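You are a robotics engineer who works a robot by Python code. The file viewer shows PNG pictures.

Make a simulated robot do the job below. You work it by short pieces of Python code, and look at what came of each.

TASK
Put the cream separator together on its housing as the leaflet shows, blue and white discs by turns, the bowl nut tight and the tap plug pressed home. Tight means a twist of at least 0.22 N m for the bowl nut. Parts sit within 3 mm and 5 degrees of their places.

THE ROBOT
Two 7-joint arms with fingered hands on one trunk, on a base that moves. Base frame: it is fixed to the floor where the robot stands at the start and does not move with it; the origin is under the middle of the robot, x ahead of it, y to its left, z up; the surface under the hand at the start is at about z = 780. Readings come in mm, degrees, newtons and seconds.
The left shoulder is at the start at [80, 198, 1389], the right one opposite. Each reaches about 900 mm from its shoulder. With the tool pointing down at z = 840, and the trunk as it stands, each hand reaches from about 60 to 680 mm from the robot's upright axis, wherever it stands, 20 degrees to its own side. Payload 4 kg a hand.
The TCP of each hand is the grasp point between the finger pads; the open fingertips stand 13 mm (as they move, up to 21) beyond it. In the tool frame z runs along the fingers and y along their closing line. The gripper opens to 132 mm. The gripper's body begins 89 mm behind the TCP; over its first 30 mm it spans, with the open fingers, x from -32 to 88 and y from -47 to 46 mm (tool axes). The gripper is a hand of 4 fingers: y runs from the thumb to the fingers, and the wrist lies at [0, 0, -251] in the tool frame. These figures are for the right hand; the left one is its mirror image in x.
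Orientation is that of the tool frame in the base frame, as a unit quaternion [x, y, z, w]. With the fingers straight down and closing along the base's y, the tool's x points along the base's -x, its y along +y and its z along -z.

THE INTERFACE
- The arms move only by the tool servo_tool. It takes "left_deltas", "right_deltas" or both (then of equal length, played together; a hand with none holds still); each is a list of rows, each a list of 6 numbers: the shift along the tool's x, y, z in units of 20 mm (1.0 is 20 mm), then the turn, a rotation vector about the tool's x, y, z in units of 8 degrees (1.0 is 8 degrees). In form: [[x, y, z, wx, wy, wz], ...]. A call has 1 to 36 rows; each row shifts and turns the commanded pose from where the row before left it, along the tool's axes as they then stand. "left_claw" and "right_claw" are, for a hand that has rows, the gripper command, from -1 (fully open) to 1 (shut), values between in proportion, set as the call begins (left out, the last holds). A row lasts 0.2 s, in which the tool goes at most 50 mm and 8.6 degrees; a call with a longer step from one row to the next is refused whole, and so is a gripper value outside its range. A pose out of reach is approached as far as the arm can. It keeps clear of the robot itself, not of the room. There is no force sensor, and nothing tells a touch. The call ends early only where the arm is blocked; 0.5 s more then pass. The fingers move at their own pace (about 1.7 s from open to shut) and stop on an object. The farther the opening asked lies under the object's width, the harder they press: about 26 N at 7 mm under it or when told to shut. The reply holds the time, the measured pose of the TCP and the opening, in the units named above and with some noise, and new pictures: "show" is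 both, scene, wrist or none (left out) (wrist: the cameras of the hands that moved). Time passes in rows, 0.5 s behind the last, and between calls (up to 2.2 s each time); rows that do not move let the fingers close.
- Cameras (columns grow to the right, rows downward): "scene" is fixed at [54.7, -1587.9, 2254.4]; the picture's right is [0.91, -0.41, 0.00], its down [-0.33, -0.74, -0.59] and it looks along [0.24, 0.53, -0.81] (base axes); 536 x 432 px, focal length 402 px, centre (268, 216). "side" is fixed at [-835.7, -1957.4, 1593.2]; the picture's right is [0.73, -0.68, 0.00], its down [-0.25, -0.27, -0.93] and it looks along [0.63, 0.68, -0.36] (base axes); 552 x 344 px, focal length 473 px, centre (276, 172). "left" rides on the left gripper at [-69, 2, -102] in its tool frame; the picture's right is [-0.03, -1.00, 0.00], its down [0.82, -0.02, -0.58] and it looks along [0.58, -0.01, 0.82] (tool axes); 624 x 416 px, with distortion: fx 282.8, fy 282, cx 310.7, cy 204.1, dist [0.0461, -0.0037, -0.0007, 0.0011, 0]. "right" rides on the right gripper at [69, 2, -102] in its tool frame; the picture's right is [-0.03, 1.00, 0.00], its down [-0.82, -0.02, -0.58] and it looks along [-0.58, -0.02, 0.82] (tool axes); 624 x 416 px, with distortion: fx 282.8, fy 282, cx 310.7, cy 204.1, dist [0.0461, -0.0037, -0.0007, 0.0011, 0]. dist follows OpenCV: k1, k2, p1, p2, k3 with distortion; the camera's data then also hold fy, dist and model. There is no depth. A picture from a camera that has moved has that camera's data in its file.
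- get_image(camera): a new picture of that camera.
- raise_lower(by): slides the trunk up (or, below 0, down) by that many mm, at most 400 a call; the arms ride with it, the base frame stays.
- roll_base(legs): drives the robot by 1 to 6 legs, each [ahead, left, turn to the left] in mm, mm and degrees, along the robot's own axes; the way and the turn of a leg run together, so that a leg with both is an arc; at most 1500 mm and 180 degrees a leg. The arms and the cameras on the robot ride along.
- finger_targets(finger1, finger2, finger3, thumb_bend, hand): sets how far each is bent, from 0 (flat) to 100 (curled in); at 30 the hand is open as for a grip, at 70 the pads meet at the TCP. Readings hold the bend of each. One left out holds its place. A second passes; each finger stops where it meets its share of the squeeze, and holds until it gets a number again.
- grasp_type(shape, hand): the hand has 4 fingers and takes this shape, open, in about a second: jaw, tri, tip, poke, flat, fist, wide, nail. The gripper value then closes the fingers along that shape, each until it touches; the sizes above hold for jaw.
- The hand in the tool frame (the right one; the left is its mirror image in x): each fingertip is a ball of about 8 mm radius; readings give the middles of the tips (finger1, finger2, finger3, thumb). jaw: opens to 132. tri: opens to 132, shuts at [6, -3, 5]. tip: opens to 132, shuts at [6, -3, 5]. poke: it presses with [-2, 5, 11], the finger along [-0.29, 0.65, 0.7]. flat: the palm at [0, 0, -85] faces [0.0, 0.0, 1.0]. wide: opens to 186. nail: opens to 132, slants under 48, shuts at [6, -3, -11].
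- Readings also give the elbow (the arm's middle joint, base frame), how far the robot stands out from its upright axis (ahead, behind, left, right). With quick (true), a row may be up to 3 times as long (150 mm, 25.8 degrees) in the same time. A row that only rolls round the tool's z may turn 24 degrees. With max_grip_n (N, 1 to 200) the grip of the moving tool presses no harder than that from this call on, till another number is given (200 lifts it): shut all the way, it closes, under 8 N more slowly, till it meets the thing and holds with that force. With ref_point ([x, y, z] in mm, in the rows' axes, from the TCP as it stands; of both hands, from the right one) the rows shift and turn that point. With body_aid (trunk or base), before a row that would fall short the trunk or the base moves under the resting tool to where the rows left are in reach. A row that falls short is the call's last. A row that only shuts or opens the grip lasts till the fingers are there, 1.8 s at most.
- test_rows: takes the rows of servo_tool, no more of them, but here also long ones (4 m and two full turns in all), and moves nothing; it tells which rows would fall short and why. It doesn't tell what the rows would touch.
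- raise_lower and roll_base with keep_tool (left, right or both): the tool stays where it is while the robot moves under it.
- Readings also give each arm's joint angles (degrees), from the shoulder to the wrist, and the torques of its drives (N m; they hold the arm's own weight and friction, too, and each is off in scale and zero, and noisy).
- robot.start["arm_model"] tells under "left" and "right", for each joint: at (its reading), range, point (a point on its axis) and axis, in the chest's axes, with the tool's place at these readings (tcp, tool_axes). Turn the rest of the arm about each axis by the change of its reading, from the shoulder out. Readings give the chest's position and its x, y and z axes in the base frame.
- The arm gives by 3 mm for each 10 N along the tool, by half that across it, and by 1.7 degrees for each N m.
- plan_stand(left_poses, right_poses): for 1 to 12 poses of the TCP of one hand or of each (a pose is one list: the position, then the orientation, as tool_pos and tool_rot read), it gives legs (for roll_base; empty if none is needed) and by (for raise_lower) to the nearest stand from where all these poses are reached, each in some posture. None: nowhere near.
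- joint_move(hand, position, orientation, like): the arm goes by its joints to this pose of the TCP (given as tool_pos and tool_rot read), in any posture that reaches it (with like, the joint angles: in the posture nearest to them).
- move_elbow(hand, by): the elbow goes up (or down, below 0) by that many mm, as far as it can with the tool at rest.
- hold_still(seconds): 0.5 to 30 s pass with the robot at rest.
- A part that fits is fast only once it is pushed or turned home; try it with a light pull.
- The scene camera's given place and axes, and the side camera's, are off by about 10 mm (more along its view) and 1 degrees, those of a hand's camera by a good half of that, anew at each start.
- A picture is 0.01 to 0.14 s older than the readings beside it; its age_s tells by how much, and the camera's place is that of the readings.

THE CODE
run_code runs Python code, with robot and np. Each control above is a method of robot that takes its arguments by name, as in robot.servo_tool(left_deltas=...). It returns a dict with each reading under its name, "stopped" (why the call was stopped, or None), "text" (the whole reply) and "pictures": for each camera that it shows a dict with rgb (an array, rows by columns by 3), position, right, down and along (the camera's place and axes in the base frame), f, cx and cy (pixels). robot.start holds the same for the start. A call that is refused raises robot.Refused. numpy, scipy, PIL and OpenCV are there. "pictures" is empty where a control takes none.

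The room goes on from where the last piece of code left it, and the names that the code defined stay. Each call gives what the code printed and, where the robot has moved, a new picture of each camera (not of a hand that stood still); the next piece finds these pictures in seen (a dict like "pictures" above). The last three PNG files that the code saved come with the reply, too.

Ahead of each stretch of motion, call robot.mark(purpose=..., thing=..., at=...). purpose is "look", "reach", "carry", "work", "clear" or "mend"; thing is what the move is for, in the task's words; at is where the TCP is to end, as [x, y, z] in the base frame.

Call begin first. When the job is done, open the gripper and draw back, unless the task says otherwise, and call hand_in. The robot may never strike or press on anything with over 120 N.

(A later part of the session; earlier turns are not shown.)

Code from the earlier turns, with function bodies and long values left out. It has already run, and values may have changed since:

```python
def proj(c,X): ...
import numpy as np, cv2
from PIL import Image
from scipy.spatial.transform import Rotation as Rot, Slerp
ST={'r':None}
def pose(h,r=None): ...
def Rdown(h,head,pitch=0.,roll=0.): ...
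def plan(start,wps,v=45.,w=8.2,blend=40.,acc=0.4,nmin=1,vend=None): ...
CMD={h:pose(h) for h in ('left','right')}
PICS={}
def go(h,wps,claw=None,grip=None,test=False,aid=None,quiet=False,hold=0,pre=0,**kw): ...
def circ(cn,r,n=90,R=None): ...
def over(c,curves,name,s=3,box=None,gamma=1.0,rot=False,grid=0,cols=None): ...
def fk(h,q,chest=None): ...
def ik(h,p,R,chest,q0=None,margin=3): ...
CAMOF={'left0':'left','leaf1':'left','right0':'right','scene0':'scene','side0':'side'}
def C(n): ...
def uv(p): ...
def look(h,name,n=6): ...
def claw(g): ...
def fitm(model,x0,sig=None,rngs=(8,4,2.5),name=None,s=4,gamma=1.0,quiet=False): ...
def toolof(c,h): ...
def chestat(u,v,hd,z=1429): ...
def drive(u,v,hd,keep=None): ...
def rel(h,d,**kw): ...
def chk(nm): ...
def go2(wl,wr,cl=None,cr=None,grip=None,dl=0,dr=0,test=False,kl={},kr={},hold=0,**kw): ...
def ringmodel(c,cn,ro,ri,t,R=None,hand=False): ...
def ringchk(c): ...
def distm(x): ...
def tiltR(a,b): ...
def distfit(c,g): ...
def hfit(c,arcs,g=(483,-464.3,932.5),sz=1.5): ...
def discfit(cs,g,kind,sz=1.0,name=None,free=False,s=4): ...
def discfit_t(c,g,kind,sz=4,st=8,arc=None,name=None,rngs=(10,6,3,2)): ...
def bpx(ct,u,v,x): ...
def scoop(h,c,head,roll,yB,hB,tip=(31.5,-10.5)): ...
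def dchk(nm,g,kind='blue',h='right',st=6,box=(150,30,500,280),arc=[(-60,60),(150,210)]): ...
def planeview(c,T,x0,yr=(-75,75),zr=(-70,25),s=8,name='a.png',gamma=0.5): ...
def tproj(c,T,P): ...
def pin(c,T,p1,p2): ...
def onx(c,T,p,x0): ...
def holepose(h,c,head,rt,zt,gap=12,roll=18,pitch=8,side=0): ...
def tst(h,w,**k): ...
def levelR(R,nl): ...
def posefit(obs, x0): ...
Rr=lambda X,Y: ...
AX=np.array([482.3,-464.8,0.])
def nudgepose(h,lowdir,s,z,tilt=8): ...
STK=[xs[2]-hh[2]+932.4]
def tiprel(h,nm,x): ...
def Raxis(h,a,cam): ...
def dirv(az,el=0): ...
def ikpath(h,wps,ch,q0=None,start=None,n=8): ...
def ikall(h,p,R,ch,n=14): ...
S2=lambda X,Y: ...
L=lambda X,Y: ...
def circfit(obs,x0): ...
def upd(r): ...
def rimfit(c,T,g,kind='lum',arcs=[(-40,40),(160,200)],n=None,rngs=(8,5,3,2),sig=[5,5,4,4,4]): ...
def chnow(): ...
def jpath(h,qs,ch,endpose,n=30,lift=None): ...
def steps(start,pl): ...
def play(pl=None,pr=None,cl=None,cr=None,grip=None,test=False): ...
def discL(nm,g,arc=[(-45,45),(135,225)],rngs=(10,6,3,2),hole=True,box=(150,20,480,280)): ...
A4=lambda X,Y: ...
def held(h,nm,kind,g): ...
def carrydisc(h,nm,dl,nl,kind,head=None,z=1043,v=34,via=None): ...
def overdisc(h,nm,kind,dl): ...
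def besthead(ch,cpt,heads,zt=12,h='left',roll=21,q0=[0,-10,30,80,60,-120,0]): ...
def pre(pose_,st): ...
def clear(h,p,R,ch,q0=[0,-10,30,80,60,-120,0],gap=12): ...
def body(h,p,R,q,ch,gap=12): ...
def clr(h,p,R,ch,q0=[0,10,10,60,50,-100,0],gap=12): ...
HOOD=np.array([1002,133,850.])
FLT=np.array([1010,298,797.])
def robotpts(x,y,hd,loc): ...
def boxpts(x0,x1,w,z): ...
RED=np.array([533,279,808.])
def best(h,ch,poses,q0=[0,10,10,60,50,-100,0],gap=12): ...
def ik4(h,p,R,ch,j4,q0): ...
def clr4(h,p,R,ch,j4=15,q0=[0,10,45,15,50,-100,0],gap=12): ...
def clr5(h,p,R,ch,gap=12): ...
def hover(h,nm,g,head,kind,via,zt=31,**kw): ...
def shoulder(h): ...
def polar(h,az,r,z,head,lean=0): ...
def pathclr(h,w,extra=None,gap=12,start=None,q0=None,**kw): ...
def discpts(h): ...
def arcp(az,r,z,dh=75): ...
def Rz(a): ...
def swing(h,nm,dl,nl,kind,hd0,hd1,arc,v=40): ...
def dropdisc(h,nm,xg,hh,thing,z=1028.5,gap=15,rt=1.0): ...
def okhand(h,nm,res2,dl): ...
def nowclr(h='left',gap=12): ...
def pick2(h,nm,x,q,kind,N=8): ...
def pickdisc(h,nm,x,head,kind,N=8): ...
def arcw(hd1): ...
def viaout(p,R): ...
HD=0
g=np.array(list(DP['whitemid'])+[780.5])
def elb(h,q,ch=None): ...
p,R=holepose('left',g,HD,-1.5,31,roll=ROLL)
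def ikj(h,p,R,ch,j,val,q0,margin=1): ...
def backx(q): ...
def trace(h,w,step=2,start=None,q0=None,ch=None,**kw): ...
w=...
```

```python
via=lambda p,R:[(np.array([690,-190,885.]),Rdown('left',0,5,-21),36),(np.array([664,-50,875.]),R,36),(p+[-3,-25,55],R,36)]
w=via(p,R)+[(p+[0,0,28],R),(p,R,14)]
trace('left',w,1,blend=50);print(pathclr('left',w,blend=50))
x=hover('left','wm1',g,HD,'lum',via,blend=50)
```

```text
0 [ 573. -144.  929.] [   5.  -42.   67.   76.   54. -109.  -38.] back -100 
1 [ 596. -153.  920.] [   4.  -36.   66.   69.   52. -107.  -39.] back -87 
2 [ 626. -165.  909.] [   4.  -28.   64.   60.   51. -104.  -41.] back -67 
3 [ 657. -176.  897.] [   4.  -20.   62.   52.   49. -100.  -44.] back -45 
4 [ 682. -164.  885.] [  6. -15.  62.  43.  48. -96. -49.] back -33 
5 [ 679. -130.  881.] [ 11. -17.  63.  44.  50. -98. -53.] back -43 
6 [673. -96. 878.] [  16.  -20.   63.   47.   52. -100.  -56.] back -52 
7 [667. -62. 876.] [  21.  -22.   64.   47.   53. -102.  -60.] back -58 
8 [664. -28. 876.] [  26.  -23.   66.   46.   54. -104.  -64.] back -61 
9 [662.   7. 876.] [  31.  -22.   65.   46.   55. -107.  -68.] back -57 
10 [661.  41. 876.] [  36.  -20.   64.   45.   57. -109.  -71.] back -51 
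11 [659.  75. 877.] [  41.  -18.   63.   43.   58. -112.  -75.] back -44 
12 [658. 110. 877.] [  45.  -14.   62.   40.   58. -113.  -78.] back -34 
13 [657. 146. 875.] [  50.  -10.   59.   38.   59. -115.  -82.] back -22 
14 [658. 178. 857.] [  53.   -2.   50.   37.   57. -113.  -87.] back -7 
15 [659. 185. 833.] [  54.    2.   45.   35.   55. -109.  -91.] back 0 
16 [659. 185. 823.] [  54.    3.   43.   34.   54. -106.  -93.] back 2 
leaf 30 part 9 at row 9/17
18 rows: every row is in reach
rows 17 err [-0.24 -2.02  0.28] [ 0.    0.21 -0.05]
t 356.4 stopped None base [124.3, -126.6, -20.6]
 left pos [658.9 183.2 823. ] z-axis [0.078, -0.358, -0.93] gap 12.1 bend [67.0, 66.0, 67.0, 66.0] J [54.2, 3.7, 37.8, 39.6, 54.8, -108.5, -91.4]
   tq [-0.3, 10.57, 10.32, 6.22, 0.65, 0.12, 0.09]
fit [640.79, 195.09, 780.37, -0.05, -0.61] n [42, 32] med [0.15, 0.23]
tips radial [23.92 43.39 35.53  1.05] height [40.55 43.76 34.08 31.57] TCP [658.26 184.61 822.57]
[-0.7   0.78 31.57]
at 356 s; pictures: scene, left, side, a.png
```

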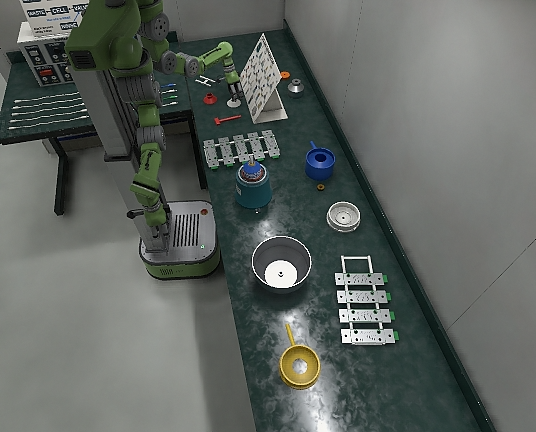

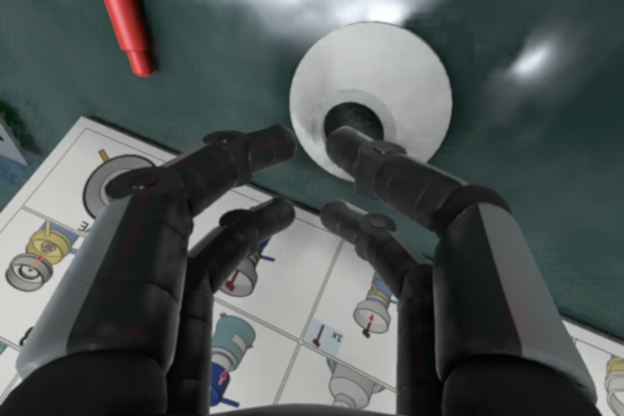

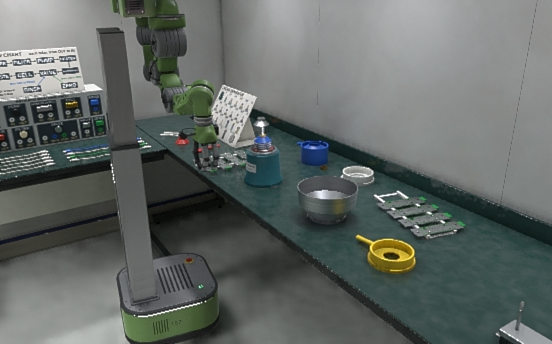

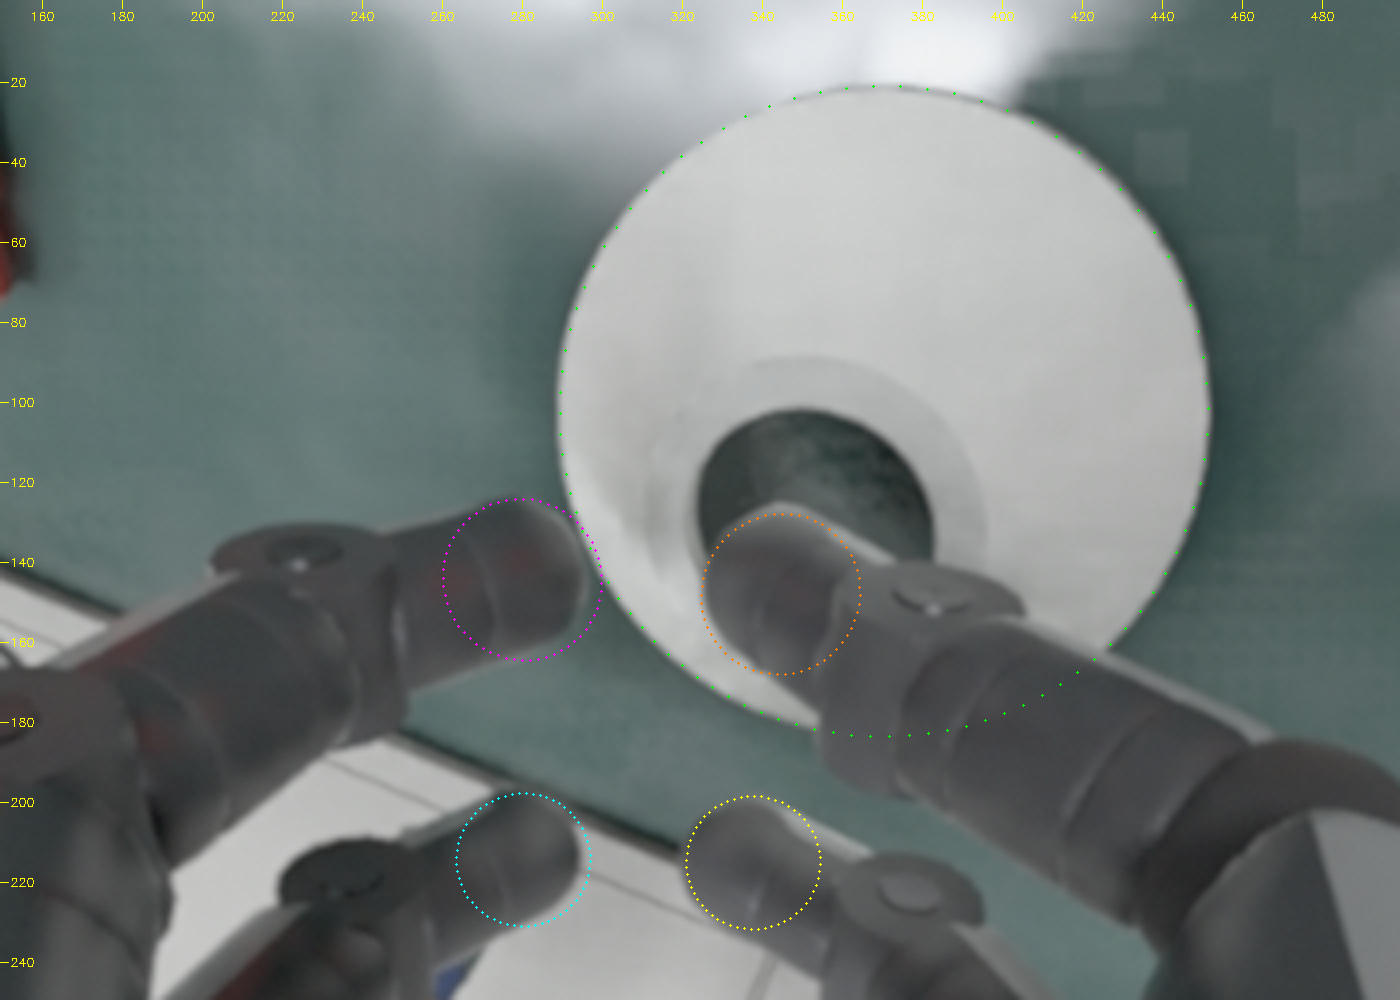

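```python
res=pickdisc('left','wm1',x,HD,'lum');print(res)
```

```text
fit [642.38, 195.52, 780.47, 0.11, -0.6] n [44, 26] med [0.14, 0.27]
thumb r,side,z [ 7.42  0.31 14.95]
fit [642.46, 197.1, 780.18, 0.32, -0.74] n [44, 26] med [0.18, 0.18]
closed [ 9.06 -0.47 14.71]
fit [642.31, 197.46, 800.41, 0.1, -5.79] n [44, 26] med [0.1, 0.19]
in hand [-17.28 -24.42  14.88] [-0.02  0.36 -0.93] tips r [25.18 43.15 38.15  9.08] z [21.82 18.61 16.31 15.28] [[-18.6, 6.9, 3.6], [18.3, 4.8, 5.5], [18.0, -5.5, 4.0], [-18.5, -10.5, 3.9]]
(array([642.31, 197.46, 800.41,   0.1 ,  -5.79]), array([-17.28, -24.42,  14.88]), array([-0.02,  0.36, -0.93]))
at 361 s; pictures: scene, left, side, a.png
```

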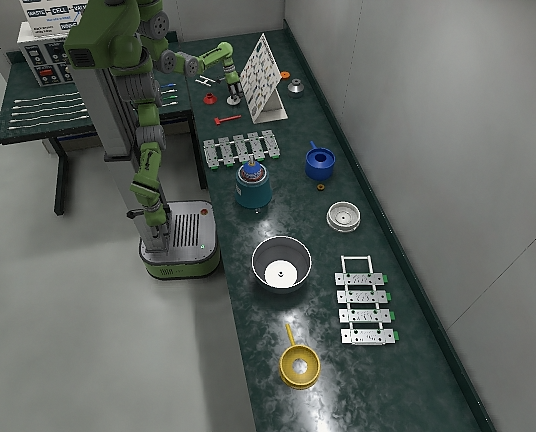

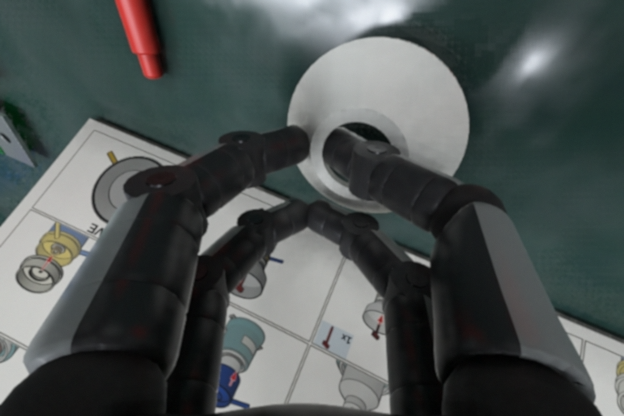

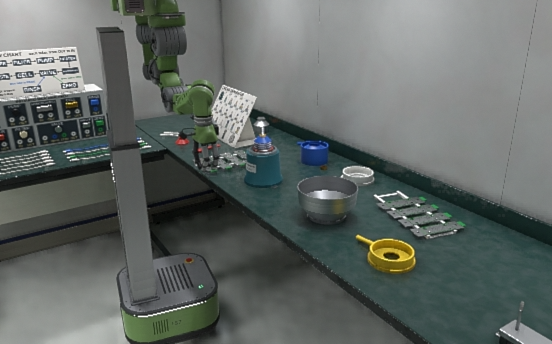

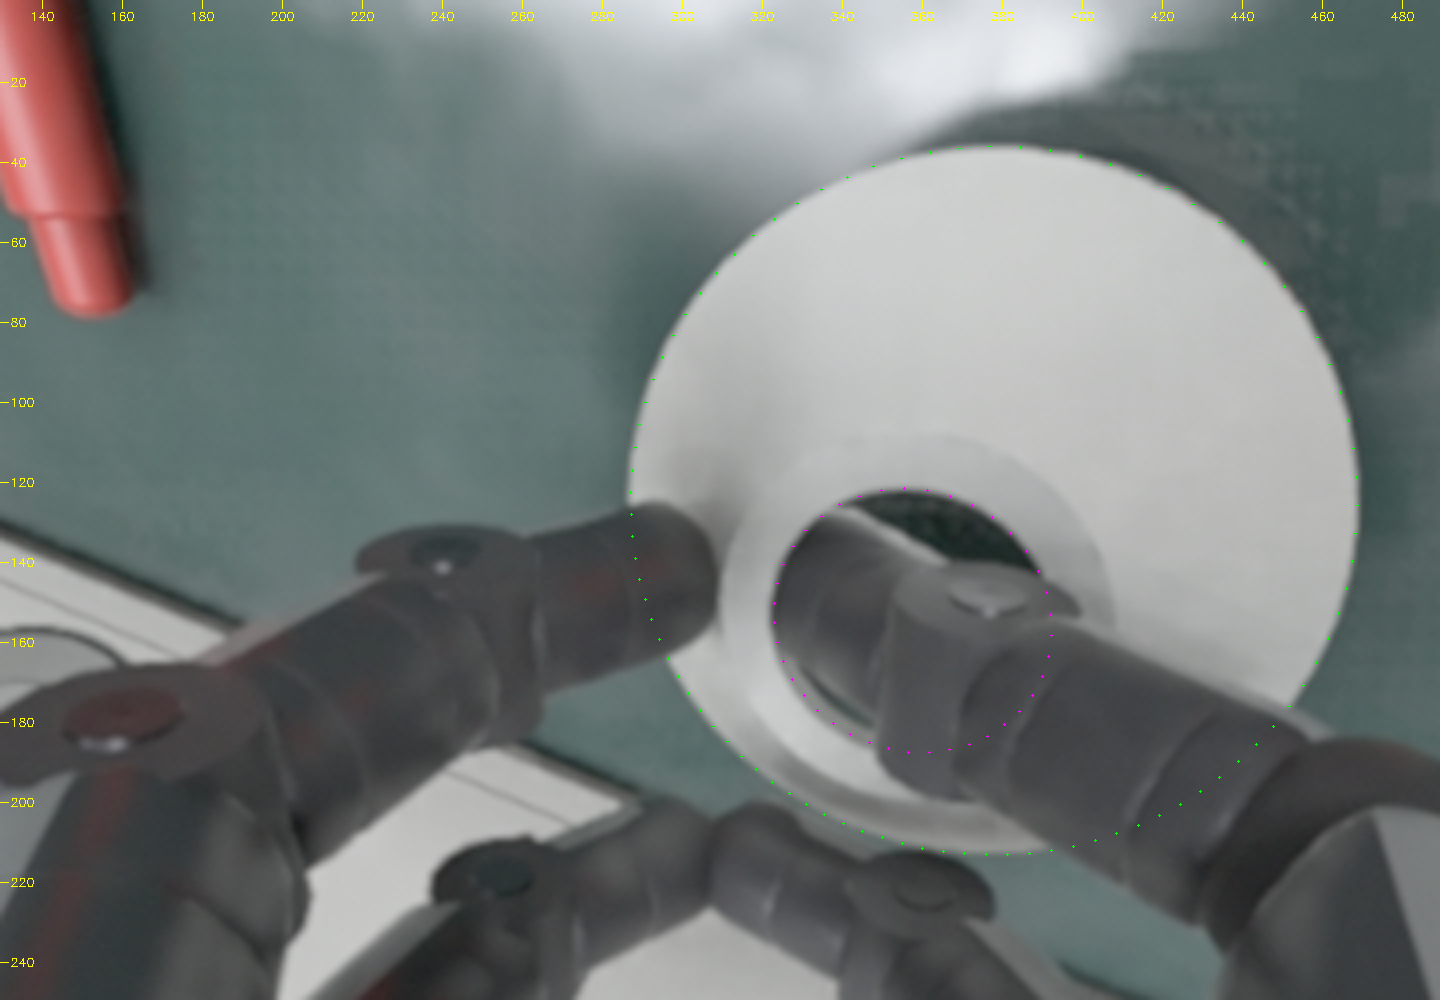

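```python
x,dl,nl=res
p0,R0=CMD['left'];RL=levelR(R0,nl);pe=AX+[0,0,1043]-RL.apply(dl)
w=[(p0+[-3,-25,45],RL,30),(np.array([664,-50,878.]),RL,36),(np.array([690,-200,900.]),RL,36),(np.array([625,-370,1075.]),RL,40),(pe,RL,40)]
trace('left',w,2,blend=60);t=tst('left',w,blend=60);print(t,pathclr('left',w,discpts('left'),blend=60))
if 'every row' in t:
    robot.mark(purpose='carry',thing='white disc',at=[float(v) for v in pe])
    r=go('left',w,blend=60)
    if r['stopped'] is None:
        xg,hh=res2=overdisc('left','wm2','lum',dl);print(okhand('left','wm2',res2,dl))
```

```text
0 [658. 174. 834.] [  52.    3.   39.   40.   55. -110.  -88.] back 2 
2 [657. 127. 868.] [  46.   -3.   48.   42.   59. -119.  -74.] back -12 
4 [660.  58. 874.] [  37.  -10.   52.   47.   60. -118.  -66.] back -27 
6 [663. -11. 877.] [  28.  -13.   55.   48.   58. -114.  -59.] back -37 
8 [670. -80. 883.] [  18.  -13.   56.   47.   56. -110.  -52.] back -34 
10 [ 681. -149.  893.] [   9.   -8.   55.   44.   54. -106.  -45.] back -16 
12 [ 681. -215.  920.] [   1.   -4.   55.   43.   54. -106.  -36.]  
14 [ 663. -269.  971.] [  -7.   -4.   59.   46.   56. -113.  -23.]  
16 [ 644. -322. 1025.] [ -14.   -1.   61.   48.   59. -119.  -11.]  
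18 [ 612. -377. 1067.] [ -21.    3.   63.   46.   59. -123.   -1.]  
20 [ 557. -431. 1070.] [ -31.    3.   65.   45.   54. -119.    6.]  
22 [ 508. -475. 1066.] [ -39.    5.   64.   43.   50. -115.   10.]  
23 [ 500. -482. 1065.] [ -40.    6.   64.   42.   49. -114.   11.]  
24 rows: every row is in reach leaf 31 part 10 at row 8/24
rows 24 err [-2.5   0.33  3.45] [ 0.01 -0.12  0.05]
t 367.0 stopped None base [124.3, -126.6, -20.6]
 left pos [ 497.5 -481.9 1068.8] z-axis [-0.015, -0.36, -0.933] gap 4.4 bend [70.0, 71.0, 71.0, 67.0] J [-40.2, 1.9, 73.4, 32.6, 45.9, -108.9, 7.9]
   tq [-0.67, 13.33, 12.04, 6.48, 0.36, 0.57, -0.04]
fit [481.29, -465.34, 1046.05, 1.77, -2.83] n [39, 21] med [0.18, 0.12]
fit [482.11, -465.59, 931.85] n [30] med [0.08]
in hand [-15.89 -24.55  15.44] rel [  -0.81    0.26 1046.6 ] [[-17.4, 7.6, 5.0], [18.3, 4.8, 5.5], [18.0, -7.1, 5.8], [-17.8, -11.2, 5.9]]
True
at 367 s; pictures: scene, left, side, a.png
```

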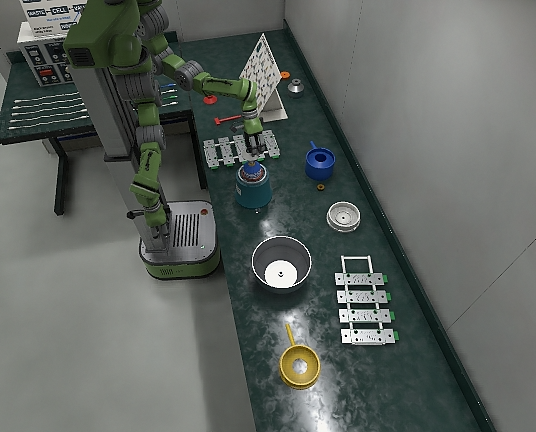

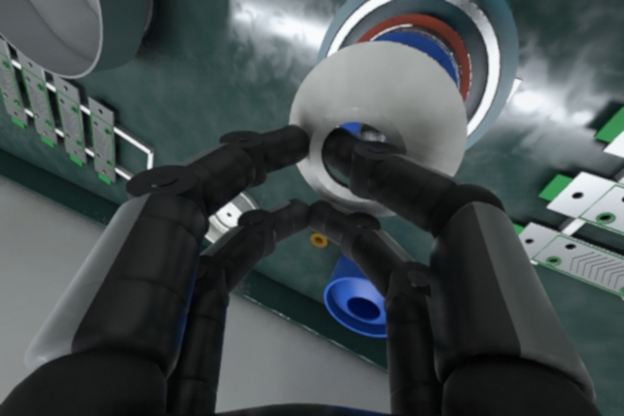

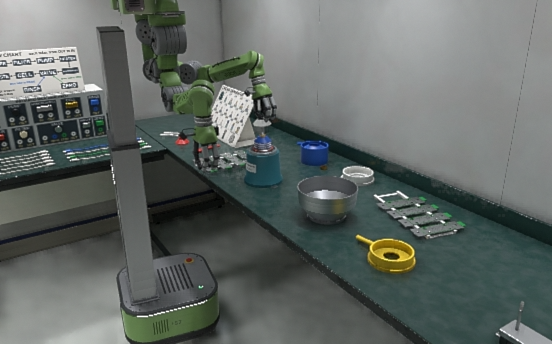

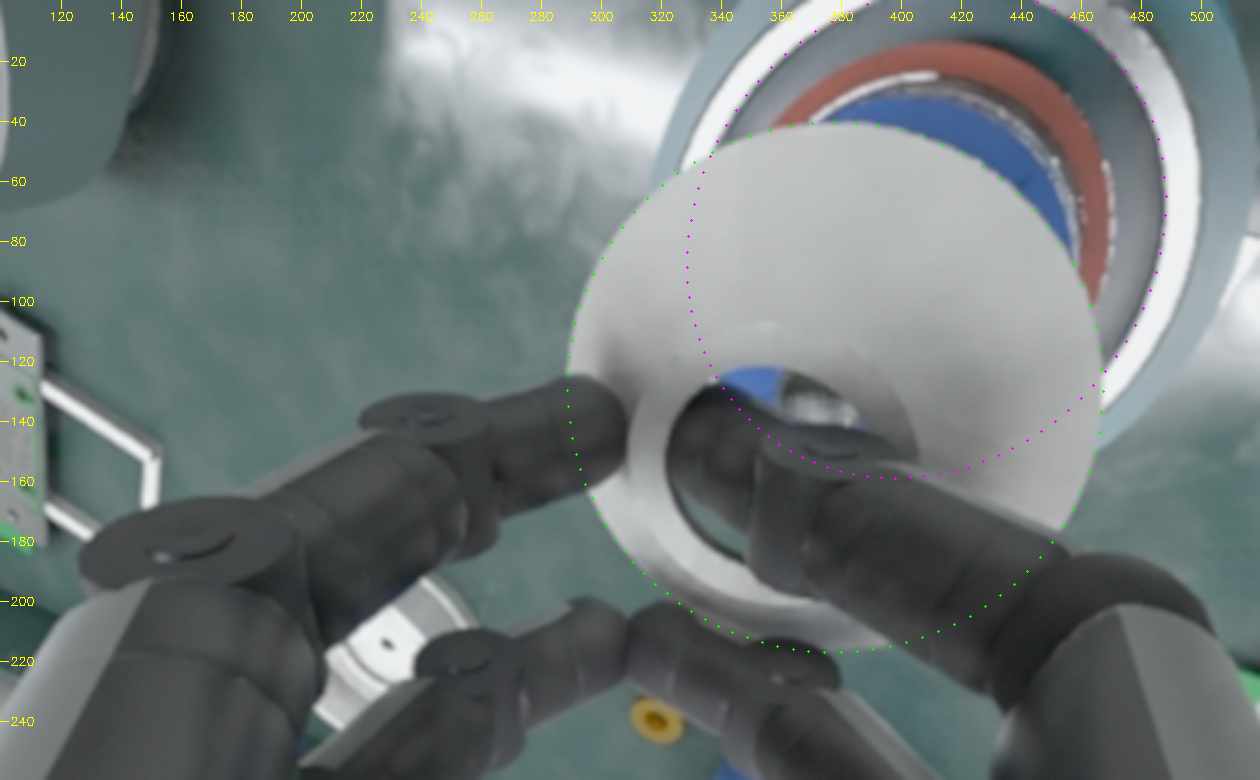

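```python
c=dropdisc('left',('wm2','wm3'),xg,hh,'white disc')
hh2=hfit(c,[(0,360)]);xd=discfit_t(c,list(hh2[:2])+[971],'lum',sz=4,st=8,arc=[(-70,70)]);print(xd,xd[2]-hh2[2]+932.4)
over(c,[circ(xd[:3],38.4,90,tiltR(*xd[3:])),circ(hh2,55.5,90)],'a.png',4,(260,0,540,220),0.6,grid=20)
```

```text
[  0.8    0.74 -18.1 ]
t 369.5 stopped None base [124.3, -126.6, -20.6]
 left pos [ 501.3 -481.6 1049.3] z-axis [-0.06, -0.394, -0.917] gap 16.5 bend [65.0, 66.0, 66.0, 65.0] J [-38.1, 1.1, 71.2, 33.1, 48.1, -105.4, 4.5]
   tq [-0.5, 12.26, 12.15, 6.48, 0.48, 0.42, 0.0]
   tips [[-16.8, 14.7, 6.2], [18.0, 13.5, 5.4], [17.7, -15.4, 3.9], [-17.8, -16.5, 4.8]]
fit [481.93, -466.17, 932.12] n [48] med [0.1]
fit [482.17, -466.9, 974.17, -1.95, -2.61] n [27, 36] med [0.13, 0.24]
[ 482.17 -466.9   974.17   -1.95   -2.61] 974.4432758034787
at 370 s; pictures: scene, left, side, a.png
```

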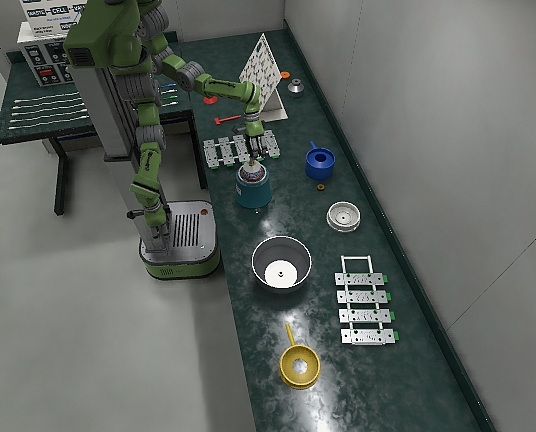

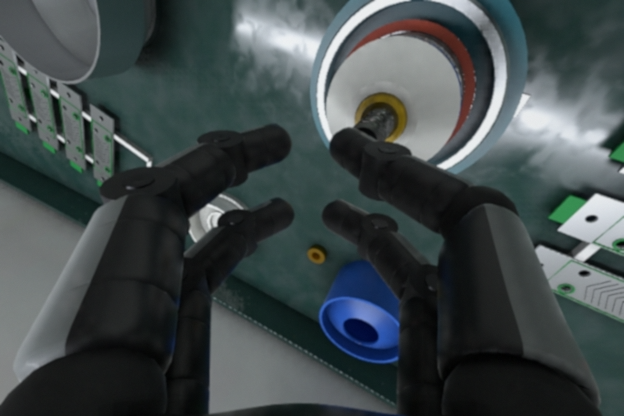

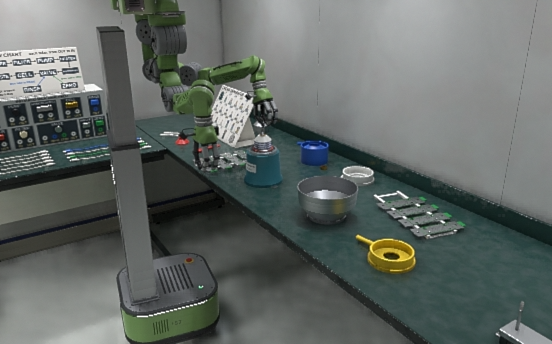

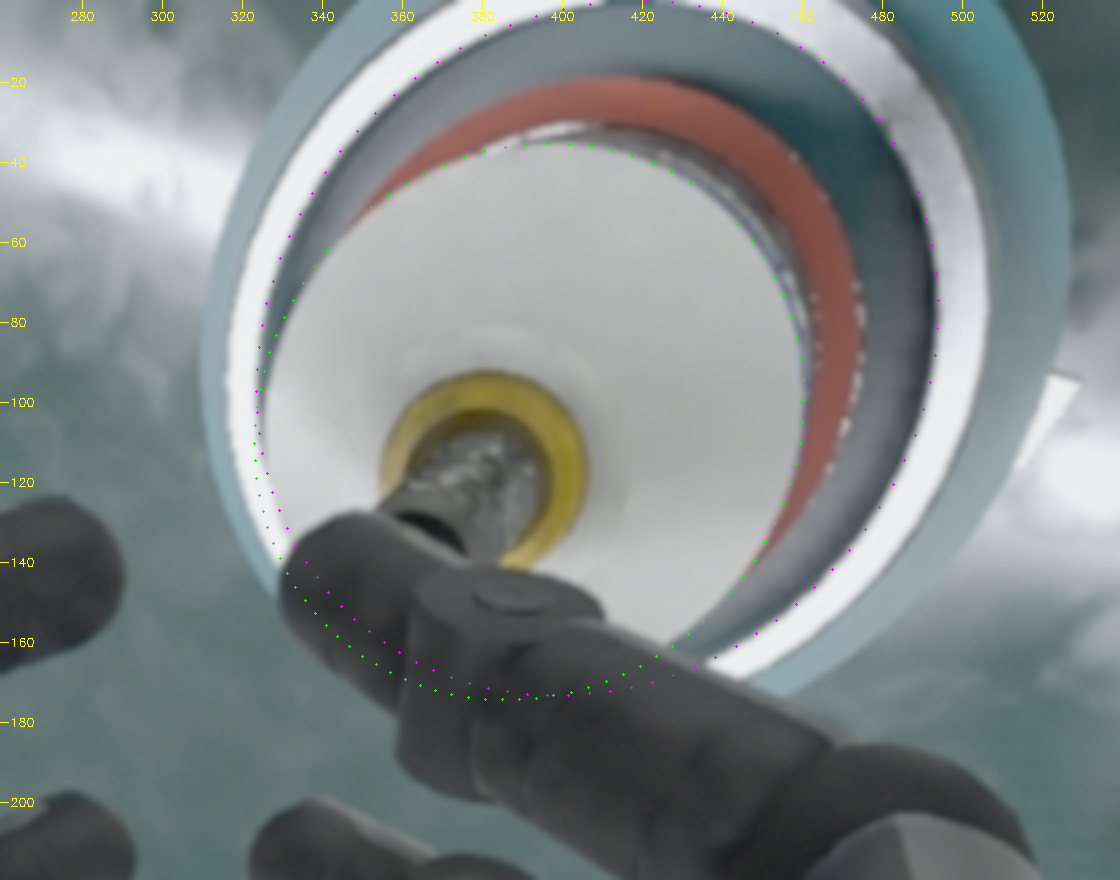

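```python
xd=fitm(lambda x:[(c,x[:3],38.4,'lum',1,[(-150,80)],tiltR(x[3],x[4]))],list(hh2[:2])+[971,0,0],sig=[3,3,4,3,3],rngs=(3,2));print(xd[2]-hh2[2]+932.4)
STK.append(xd[2]-hh2[2]+932.4)
print(RED,HOOD,FLT)
ims=[]
for n in PICS:
    if n not in CAMOF or CAMOF[n] not in('left','right'): continue
    cc=C(n);P=np.array([RED[0],RED[1],800.]);d=P-cc['position']
    if d@cc['along']<=0.55*np.linalg.norm(d): continue
    q=proj(cc,P)[0]
    if 10<q[0]<614 and 10<q[1]<406: print(n,np.round(q),round(np.linalg.norm(d)),np.round(cc['position']))
```

```text
fit [482.21, -466.92, 971.04, 0.55, 0.82] n [37] med [0.08]
971.3189853647415
[533. 279. 808.] [1002.  133.  850.] [1010.  298.  797.]
left0 [176. 149.] 352 [ 672.  135. 1089.]
ring1 [164. 262.] 282 [524. 503. 971.]
ring2 [121. 348.] 246 [519. 504. 898.]
ring3 [124. 342.] 246 [520. 502. 902.]
ring4 [150. 294.] 264 [520. 503. 940.]
right1 [608. 264.] 667 [ 295. -251. 1128.]
h1 [403. 385.] 883 [ 531. -541. 1127.]
h2 [379. 386.] 855 [ 470. -510. 1122.]
h3 [378. 389.] 852 [ 468. -509. 1116.]
h4 [379. 401.] 841 [ 467. -508. 1089.]
h5 [375. 373.] 867 [ 468. -510. 1153.]
d3 [425. 284.] 890 [ 449. -523. 1175.]
d4 [435. 322.] 853 [ 448. -524. 1074.]
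d5 [436. 321.] 852 [ 447. -522. 1075.]
d1h [575. 100.] 858 [ 426. -493. 1159.]
d1i [586. 103.] 856 [ 426. -498. 1141.]
d1j [584. 103.] 854 [ 425. -496. 1141.]
w1c [496. 191.] 869 [ 437. -506. 1160.]
w1n [371. 145.] 905 [ 627. -549. 1154.]
w1p [371. 146.] 906 [ 627. -549. 1155.]
w1q [371. 145.] 906 [ 627. -549. 1155.]
b2c [529. 160.] 864 [ 434. -501. 1160.]
b2d [535. 164.] 858 [ 434. -501. 1142.]
C1L [357. 317.] 782 [ 856. -323. 1180.]
wf1 [155. 341.] 612 [1005.  -93.  913.]
wf12 [150. 355.] 603 [1005.  -84.  896.]
wf13 [149. 355.] 602 [1004.  -84.  894.]
wf14 [160. 342.] 605 [1003.  -83.  916.]
at 370 s; pictures: none, as the robot has not moved
```

```python
ims=[]
for n in ['left0','ring1','ring2','ring4']:
    cc=C(n);q=proj(cc,[RED[0],RED[1],798.])[0]
    im=over(cc,[],None,4,(q[0]-60,q[1]-60,q[0]+60,q[1]+60),0.7,grid=20);ims.append(im[:480,:480])
ims=[np.pad(i,((0,480-i.shape[0]),(0,480-i.shape[1]),(0,0))) for i in ims]
Image.fromarray(np.vstack([np.hstack(ims[:2]),np.hstack(ims[2:])])).save('a.png')
over(C('leaf1'),[],'b.png',2.5,None,1.0,rot=True)
over(C('leaf2'),[],'c.png',2.5,None,1.0,rot=True);
```

```text
at 370 s; pictures: a.png, b.png, c.png
```

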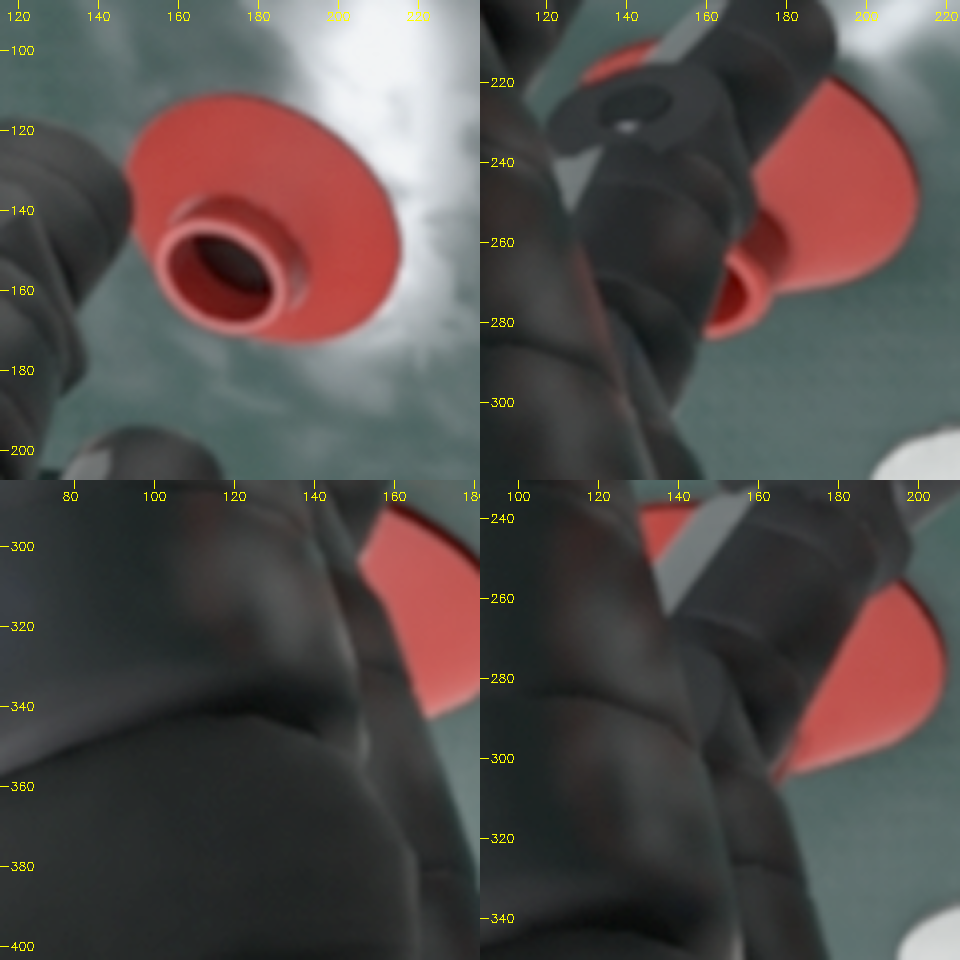

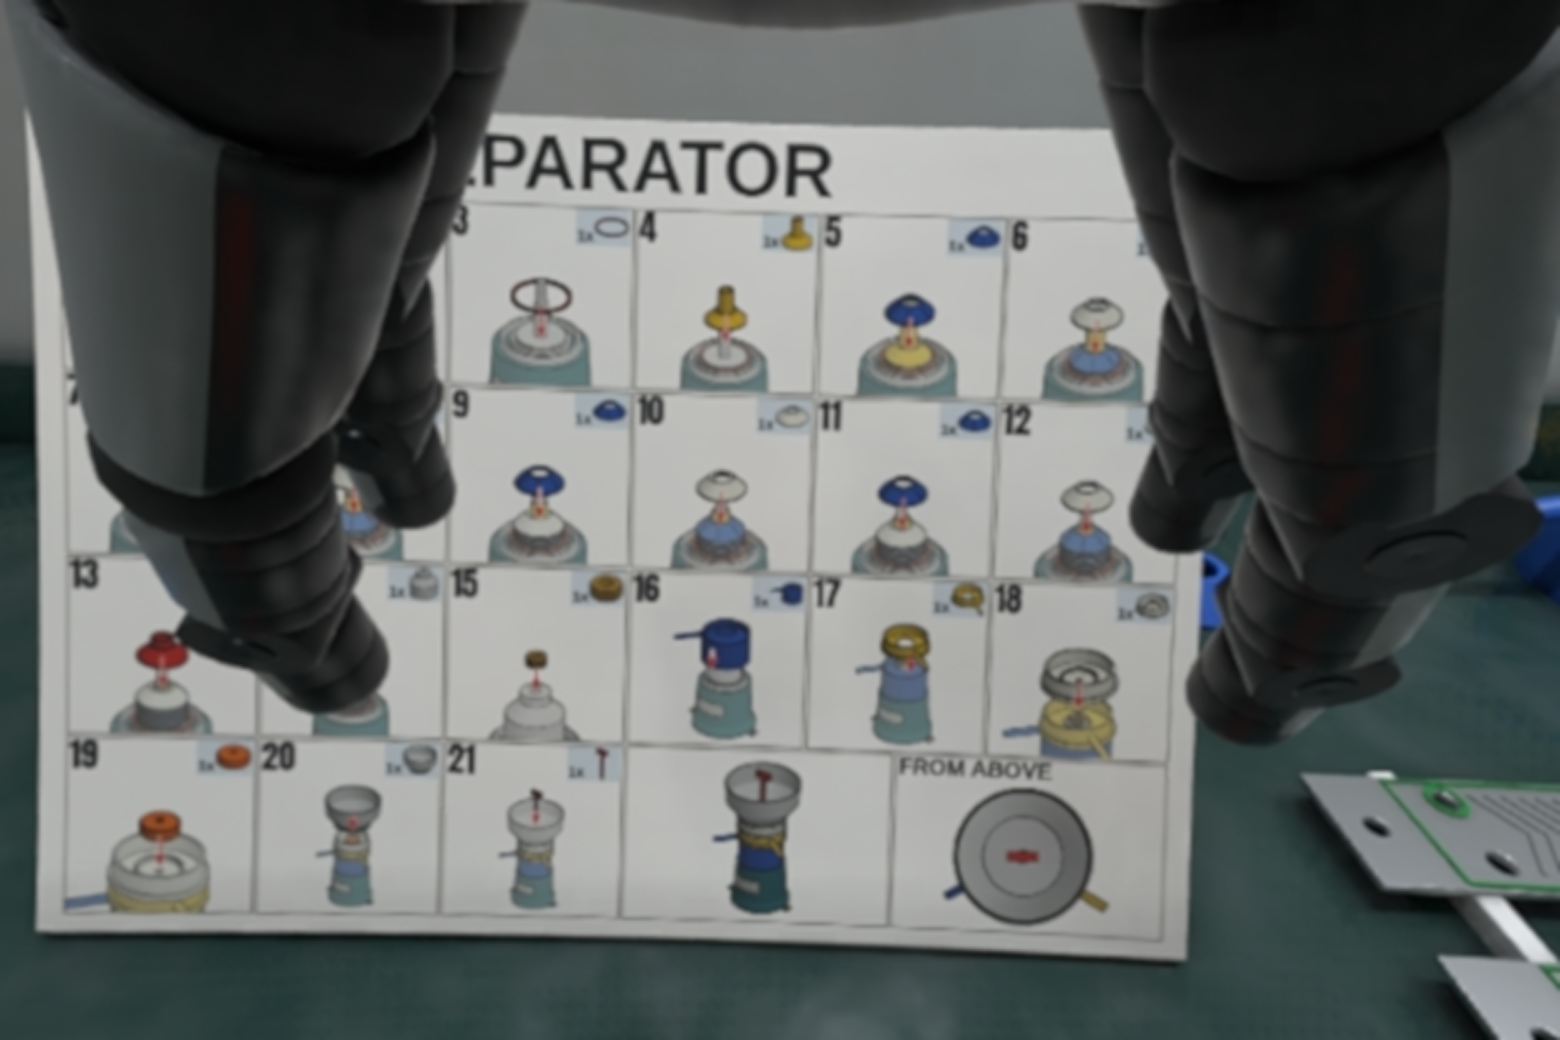

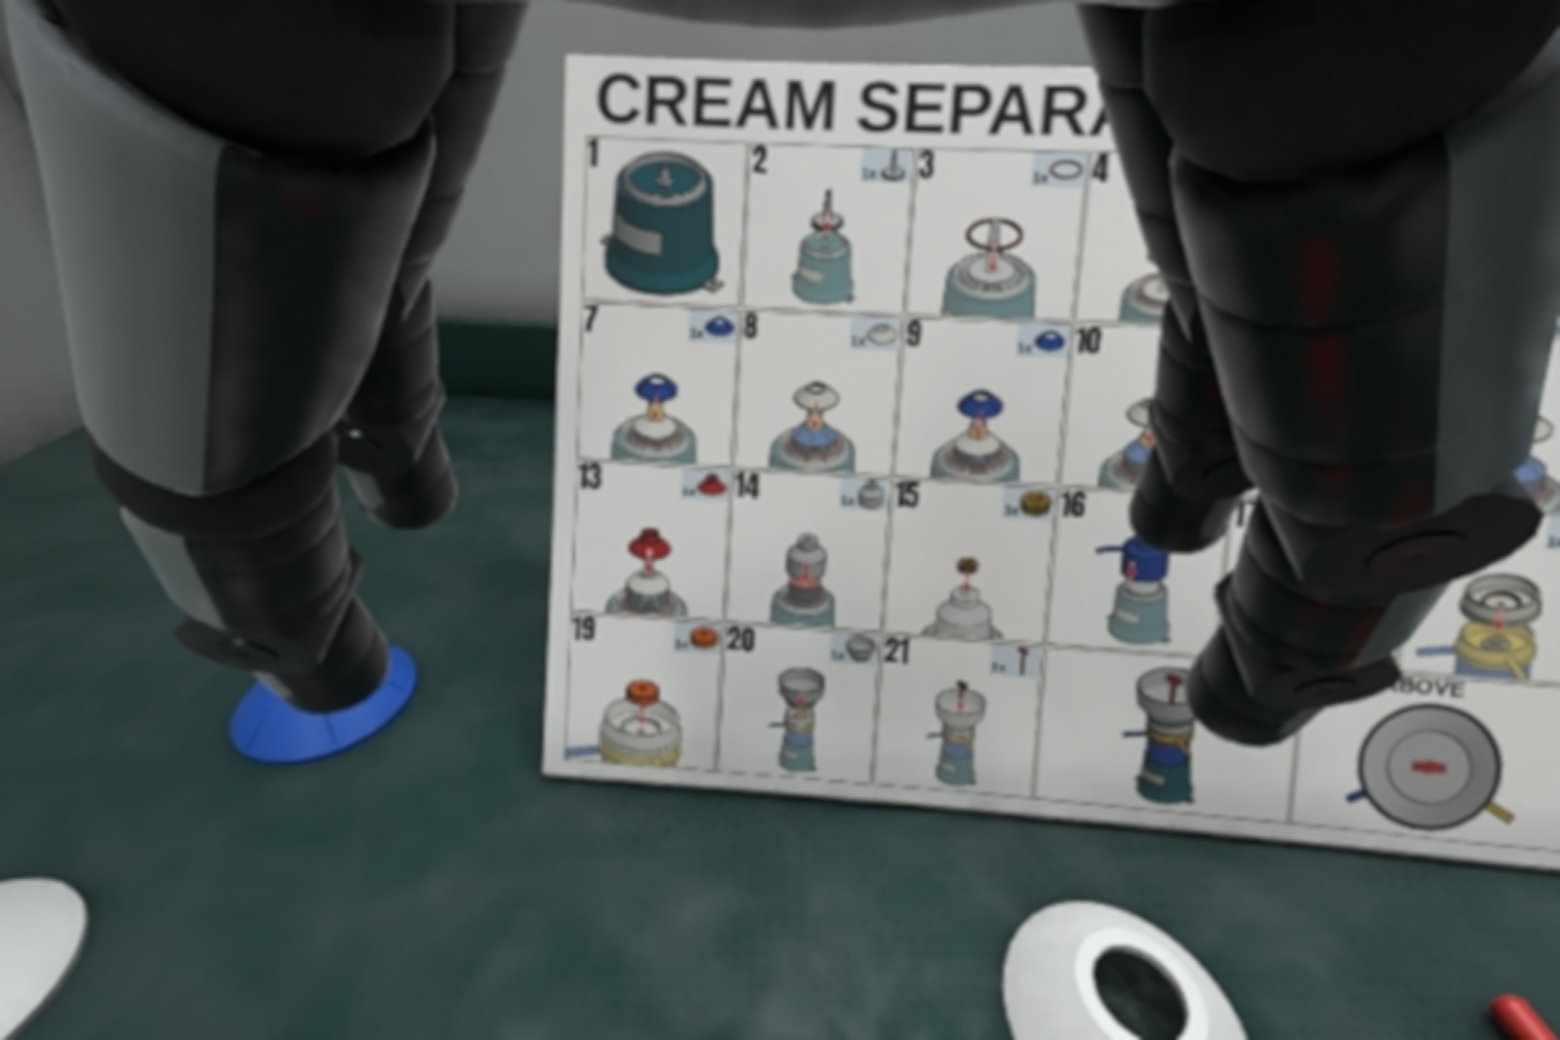

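```python
cc=C('left0')
x0=fitm(lambda x:[(cc,[x[0],x[1],780.5],x[2],'red',1,[(-110,110)]),(cc,[x[0],x[1],x[3]],x[4],'lum',1,[(-80,80)]),(cc,[x[0],x[1],x[3]],x[4],'red',1,[(130,230)]),(cc,[x[0],x[1],x[3]],x[5],'lum',-1,[(0,360)])],[533,279,39,812,16.5,13.5],sig=[5,5,3,5,2,2],rngs=(5,3,2),name='a.png',s=8)
Rr_=Rdown('left',0)
pr=np.array([x0[0],x0[1],845.])
w=[(CMD['left'][0]+[10,10,25],CMD['left'][1]),(np.array([625,-370,1075.]),Rdown('left',0,0,-12)),(np.array([685,-200,920.]),Rr_),(np.array([655,-30,880.]),Rr_,40),(np.array([600,130,880.]),Rr_,40),(pr+[0,0,25],Rr_,30),(pr,Rr_,20)]
trace('left',w,2,blend=60);t=tst('left',w,blend=60);print(t,pathclr('left',w,gap=45,blend=60))
```

```text
fit [530.13, 279.77, 37.68, 813.07, 16.8, 13.17] n [44, 32, 20, 72] med [0.13, 0.27, 0.11, 0.09]
0 [ 506. -476. 1056.] [ -37.    2.   71.   32.   49. -107.    4.]  
2 [ 556. -431. 1073.] [ -31.    3.   77.   27.   51. -114.    2.]  
4 [ 617. -370. 1065.] [ -24.    6.   78.   21.   49. -118.   -4.]  
6 [ 648. -305. 1016.] [ -18.    2.   75.   21.   45. -116.  -12.]  
8 [ 670. -242.  958.] [ -12.    1.   70.   22.   39. -111.  -21.]  
10 [ 678. -171.  915.] [  -5.   -5.   69.   24.   34. -107.  -30.]  
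12 [667. -96. 895.] [   3.  -15.   72.   31.   34. -106.  -39.] back -33 
14 [650. -20. 882.] [  13.  -24.   74.   37.   33. -105.  -50.] back -62 
16 [626.  54. 880.] [  25.  -31.   77.   41.   33. -105.  -61.] back -81 
18 [600. 125. 879.] [  37.  -35.   78.   44.   33. -105.  -73.] back -82 
20 [575. 183. 876.] [  47.  -37.   84.   36.   31. -101.  -86.] back -73 
22 [550. 236. 873.] [ 57. -35.  85.  32.  30. -99. -96.] back -54 
24 [531. 278. 855.] [  64.  -30.   80.   29.   29.  -96. -104.] back -34 
25 [530. 280. 845.] [  64.  -28.   78.   29.   28.  -94. -105.] back -32 
26 rows: every row is in reach leaf 42 part 9 at row 14/26
at 370 s; pictures: scene, side, a.png
```

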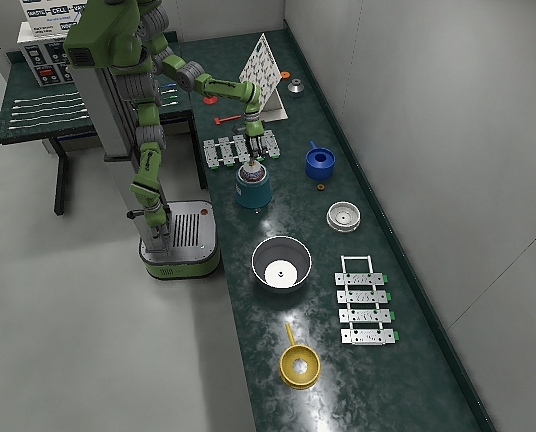

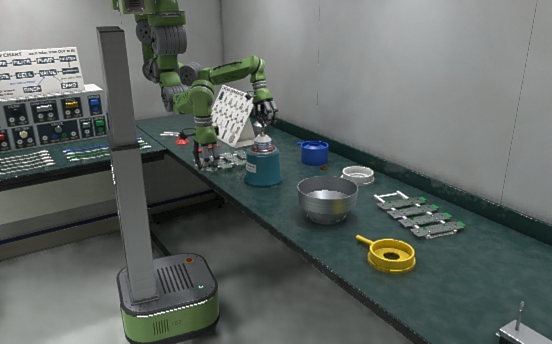

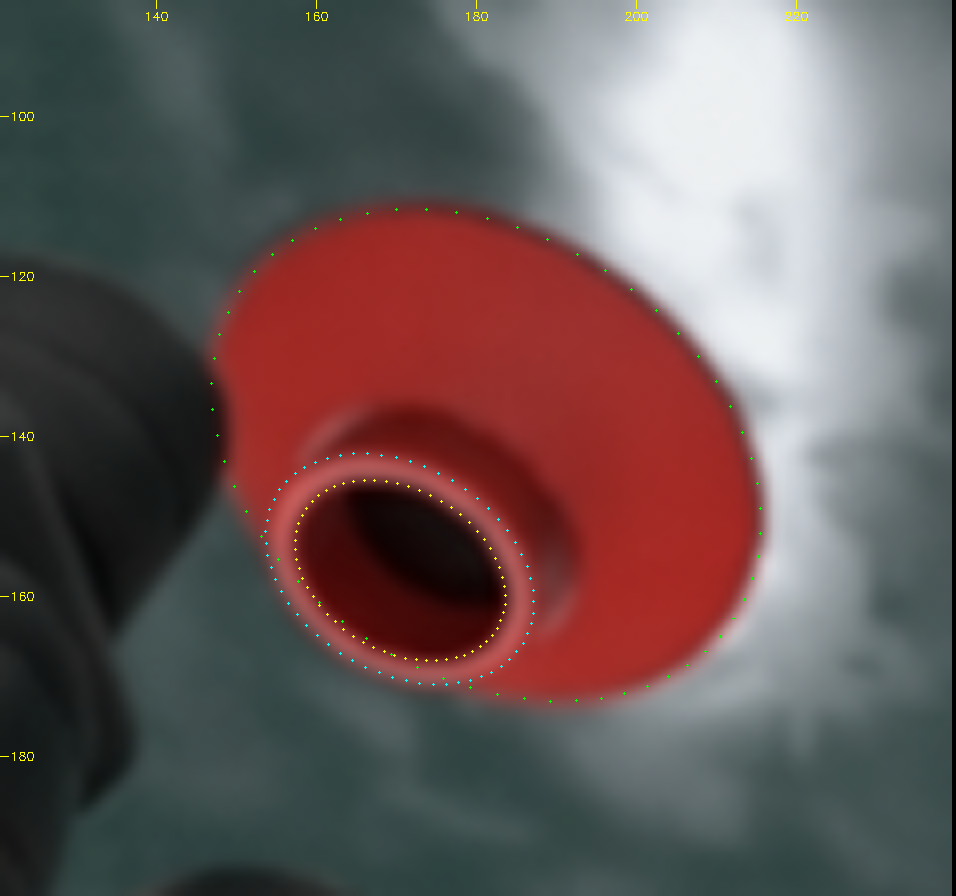

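```python
Rl=Rdown('left',0,-16,0)
w=[(CMD['left'][0]+[10,10,25],CMD['left'][1]),(np.array([625,-370,1075.]),Rdown('left',0,-4,-12)),(np.array([680,-200,920.]),Rl),(np.array([650,-30,880.]),Rl,42),(np.array([610,140,875.]),Rdown('left',0,-16,-8),42),(pr+[0,0,22],Rr_,30),(pr,Rr_,20)]
trace('left',w,2,blend=60);t=tst('left',w,blend=60);print(t,pathclr('left',w,gap=50,blend=60))
```

```text
0 [ 507. -476. 1056.] [ -37.    2.   71.   32.   49. -107.    4.]  
2 [ 558. -430. 1073.] [ -30.    4.   77.   25.   53. -115.    2.]  
4 [ 619. -367. 1064.] [ -22.   11.   76.   15.   53. -120.   -4.]  
6 [ 647. -301. 1012.] [ -15.   12.   70.   13.   53. -121.  -12.]  
8 [ 668. -236.  953.] [  -8.   18.   57.   12.   50. -120.  -20.]  
10 [ 673. -161.  912.] [  -1.   15.   54.   13.   46. -119.  -28.]  
12 [659. -81. 892.] [   7.    4.   59.   20.   46. -122.  -34.] back 19 
14 [643.   0. 880.] [  18.   -5.   63.   25.   45. -123.  -44.] back -12 
16 [624.  82. 877.] [  31.   -9.   65.   26.   45. -124.  -56.] back -26 
18 [600. 153. 874.] [  42.  -12.   66.   31.   44. -123.  -68.] back -31 
20 [571. 209. 871.] [  51.  -19.   64.   43.   40. -119.  -79.] back -38 
22 [542. 258. 866.] [  60.  -24.   62.   50.   36. -112.  -93.] back -34 
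24 [530. 280. 845.] [  64.  -23.   59.   51.   33. -105. -101.] back -26 
25 rows: every row is in reach leaf 48 part 9 at row 13/25
at 370 s; pictures: scene, side
```

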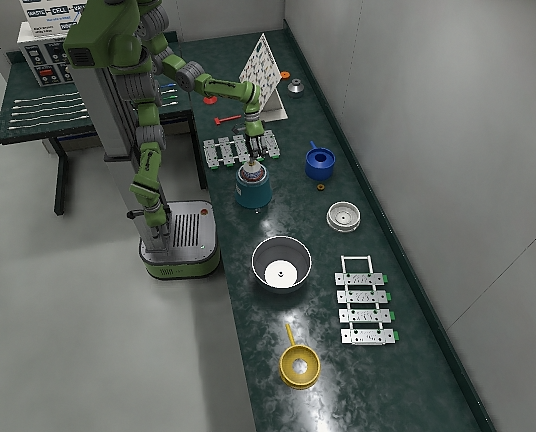

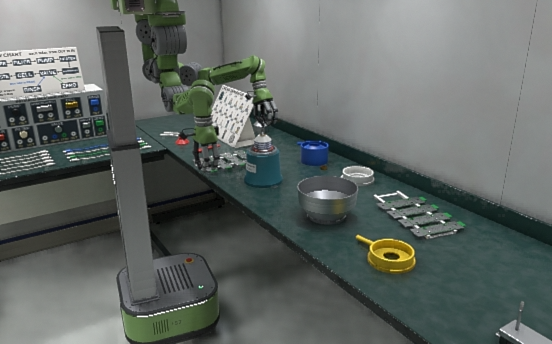

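```python
robot.mark(purpose='reach',thing='red top disc',at=[530.,280.,812.])
r=go('left',w,claw=claw(50),blend=60)
def redm(c,x,tilt=False):
    R=tiltR(x[3],x[4]) if tilt else Rot.identity();top=x[:3]+R.apply([0,0,32.6])
    return [(c,x[:3],38.2,'red',1,[(-100,100)],R),(c,top,13.3,'lum',-1,[(0,360)],R)]
if r['stopped'] is None:
    c=look('left','rd1',3);xr=fitm(lambda x:redm(c,x),[530.1,279.8,780.5],sig=[5,5,2],rngs=(8,4,2))
    T=toolof(PICS['rd1'],'left');print(T[0])
    over(c,[circ(xr,38.2),circ(xr+[0,0,32.6],13.3,40),circ(xr+[0,0,32.6],16.6,40)],'a.png',4,(160,0,460,240),0.7,grid=20)
```

```text
rows 25 err [ 0.57 -1.37 -1.  ] [-0.11  0.11  0.11]
t 375.5 stopped None base [124.3, -126.6, -20.6]
 left pos [530.7 278.4 844. ] z-axis [-0.002, -0.002, -1.0] gap 49.6 bend [55.0, 55.0, 55.0, 55.0] J [64.5, -21.0, 53.0, 55.9, 34.0, -106.7, -99.8]
   tq [-0.64, 5.74, 10.3, 6.68, 0.26, 0.12, 0.03]
fit [529.29, 281.66, 782.04] n [40, 72] med [0.26, 0.64]
[530.63 280.2  844.31]
at 376 s; pictures: scene, left, side, a.png
```

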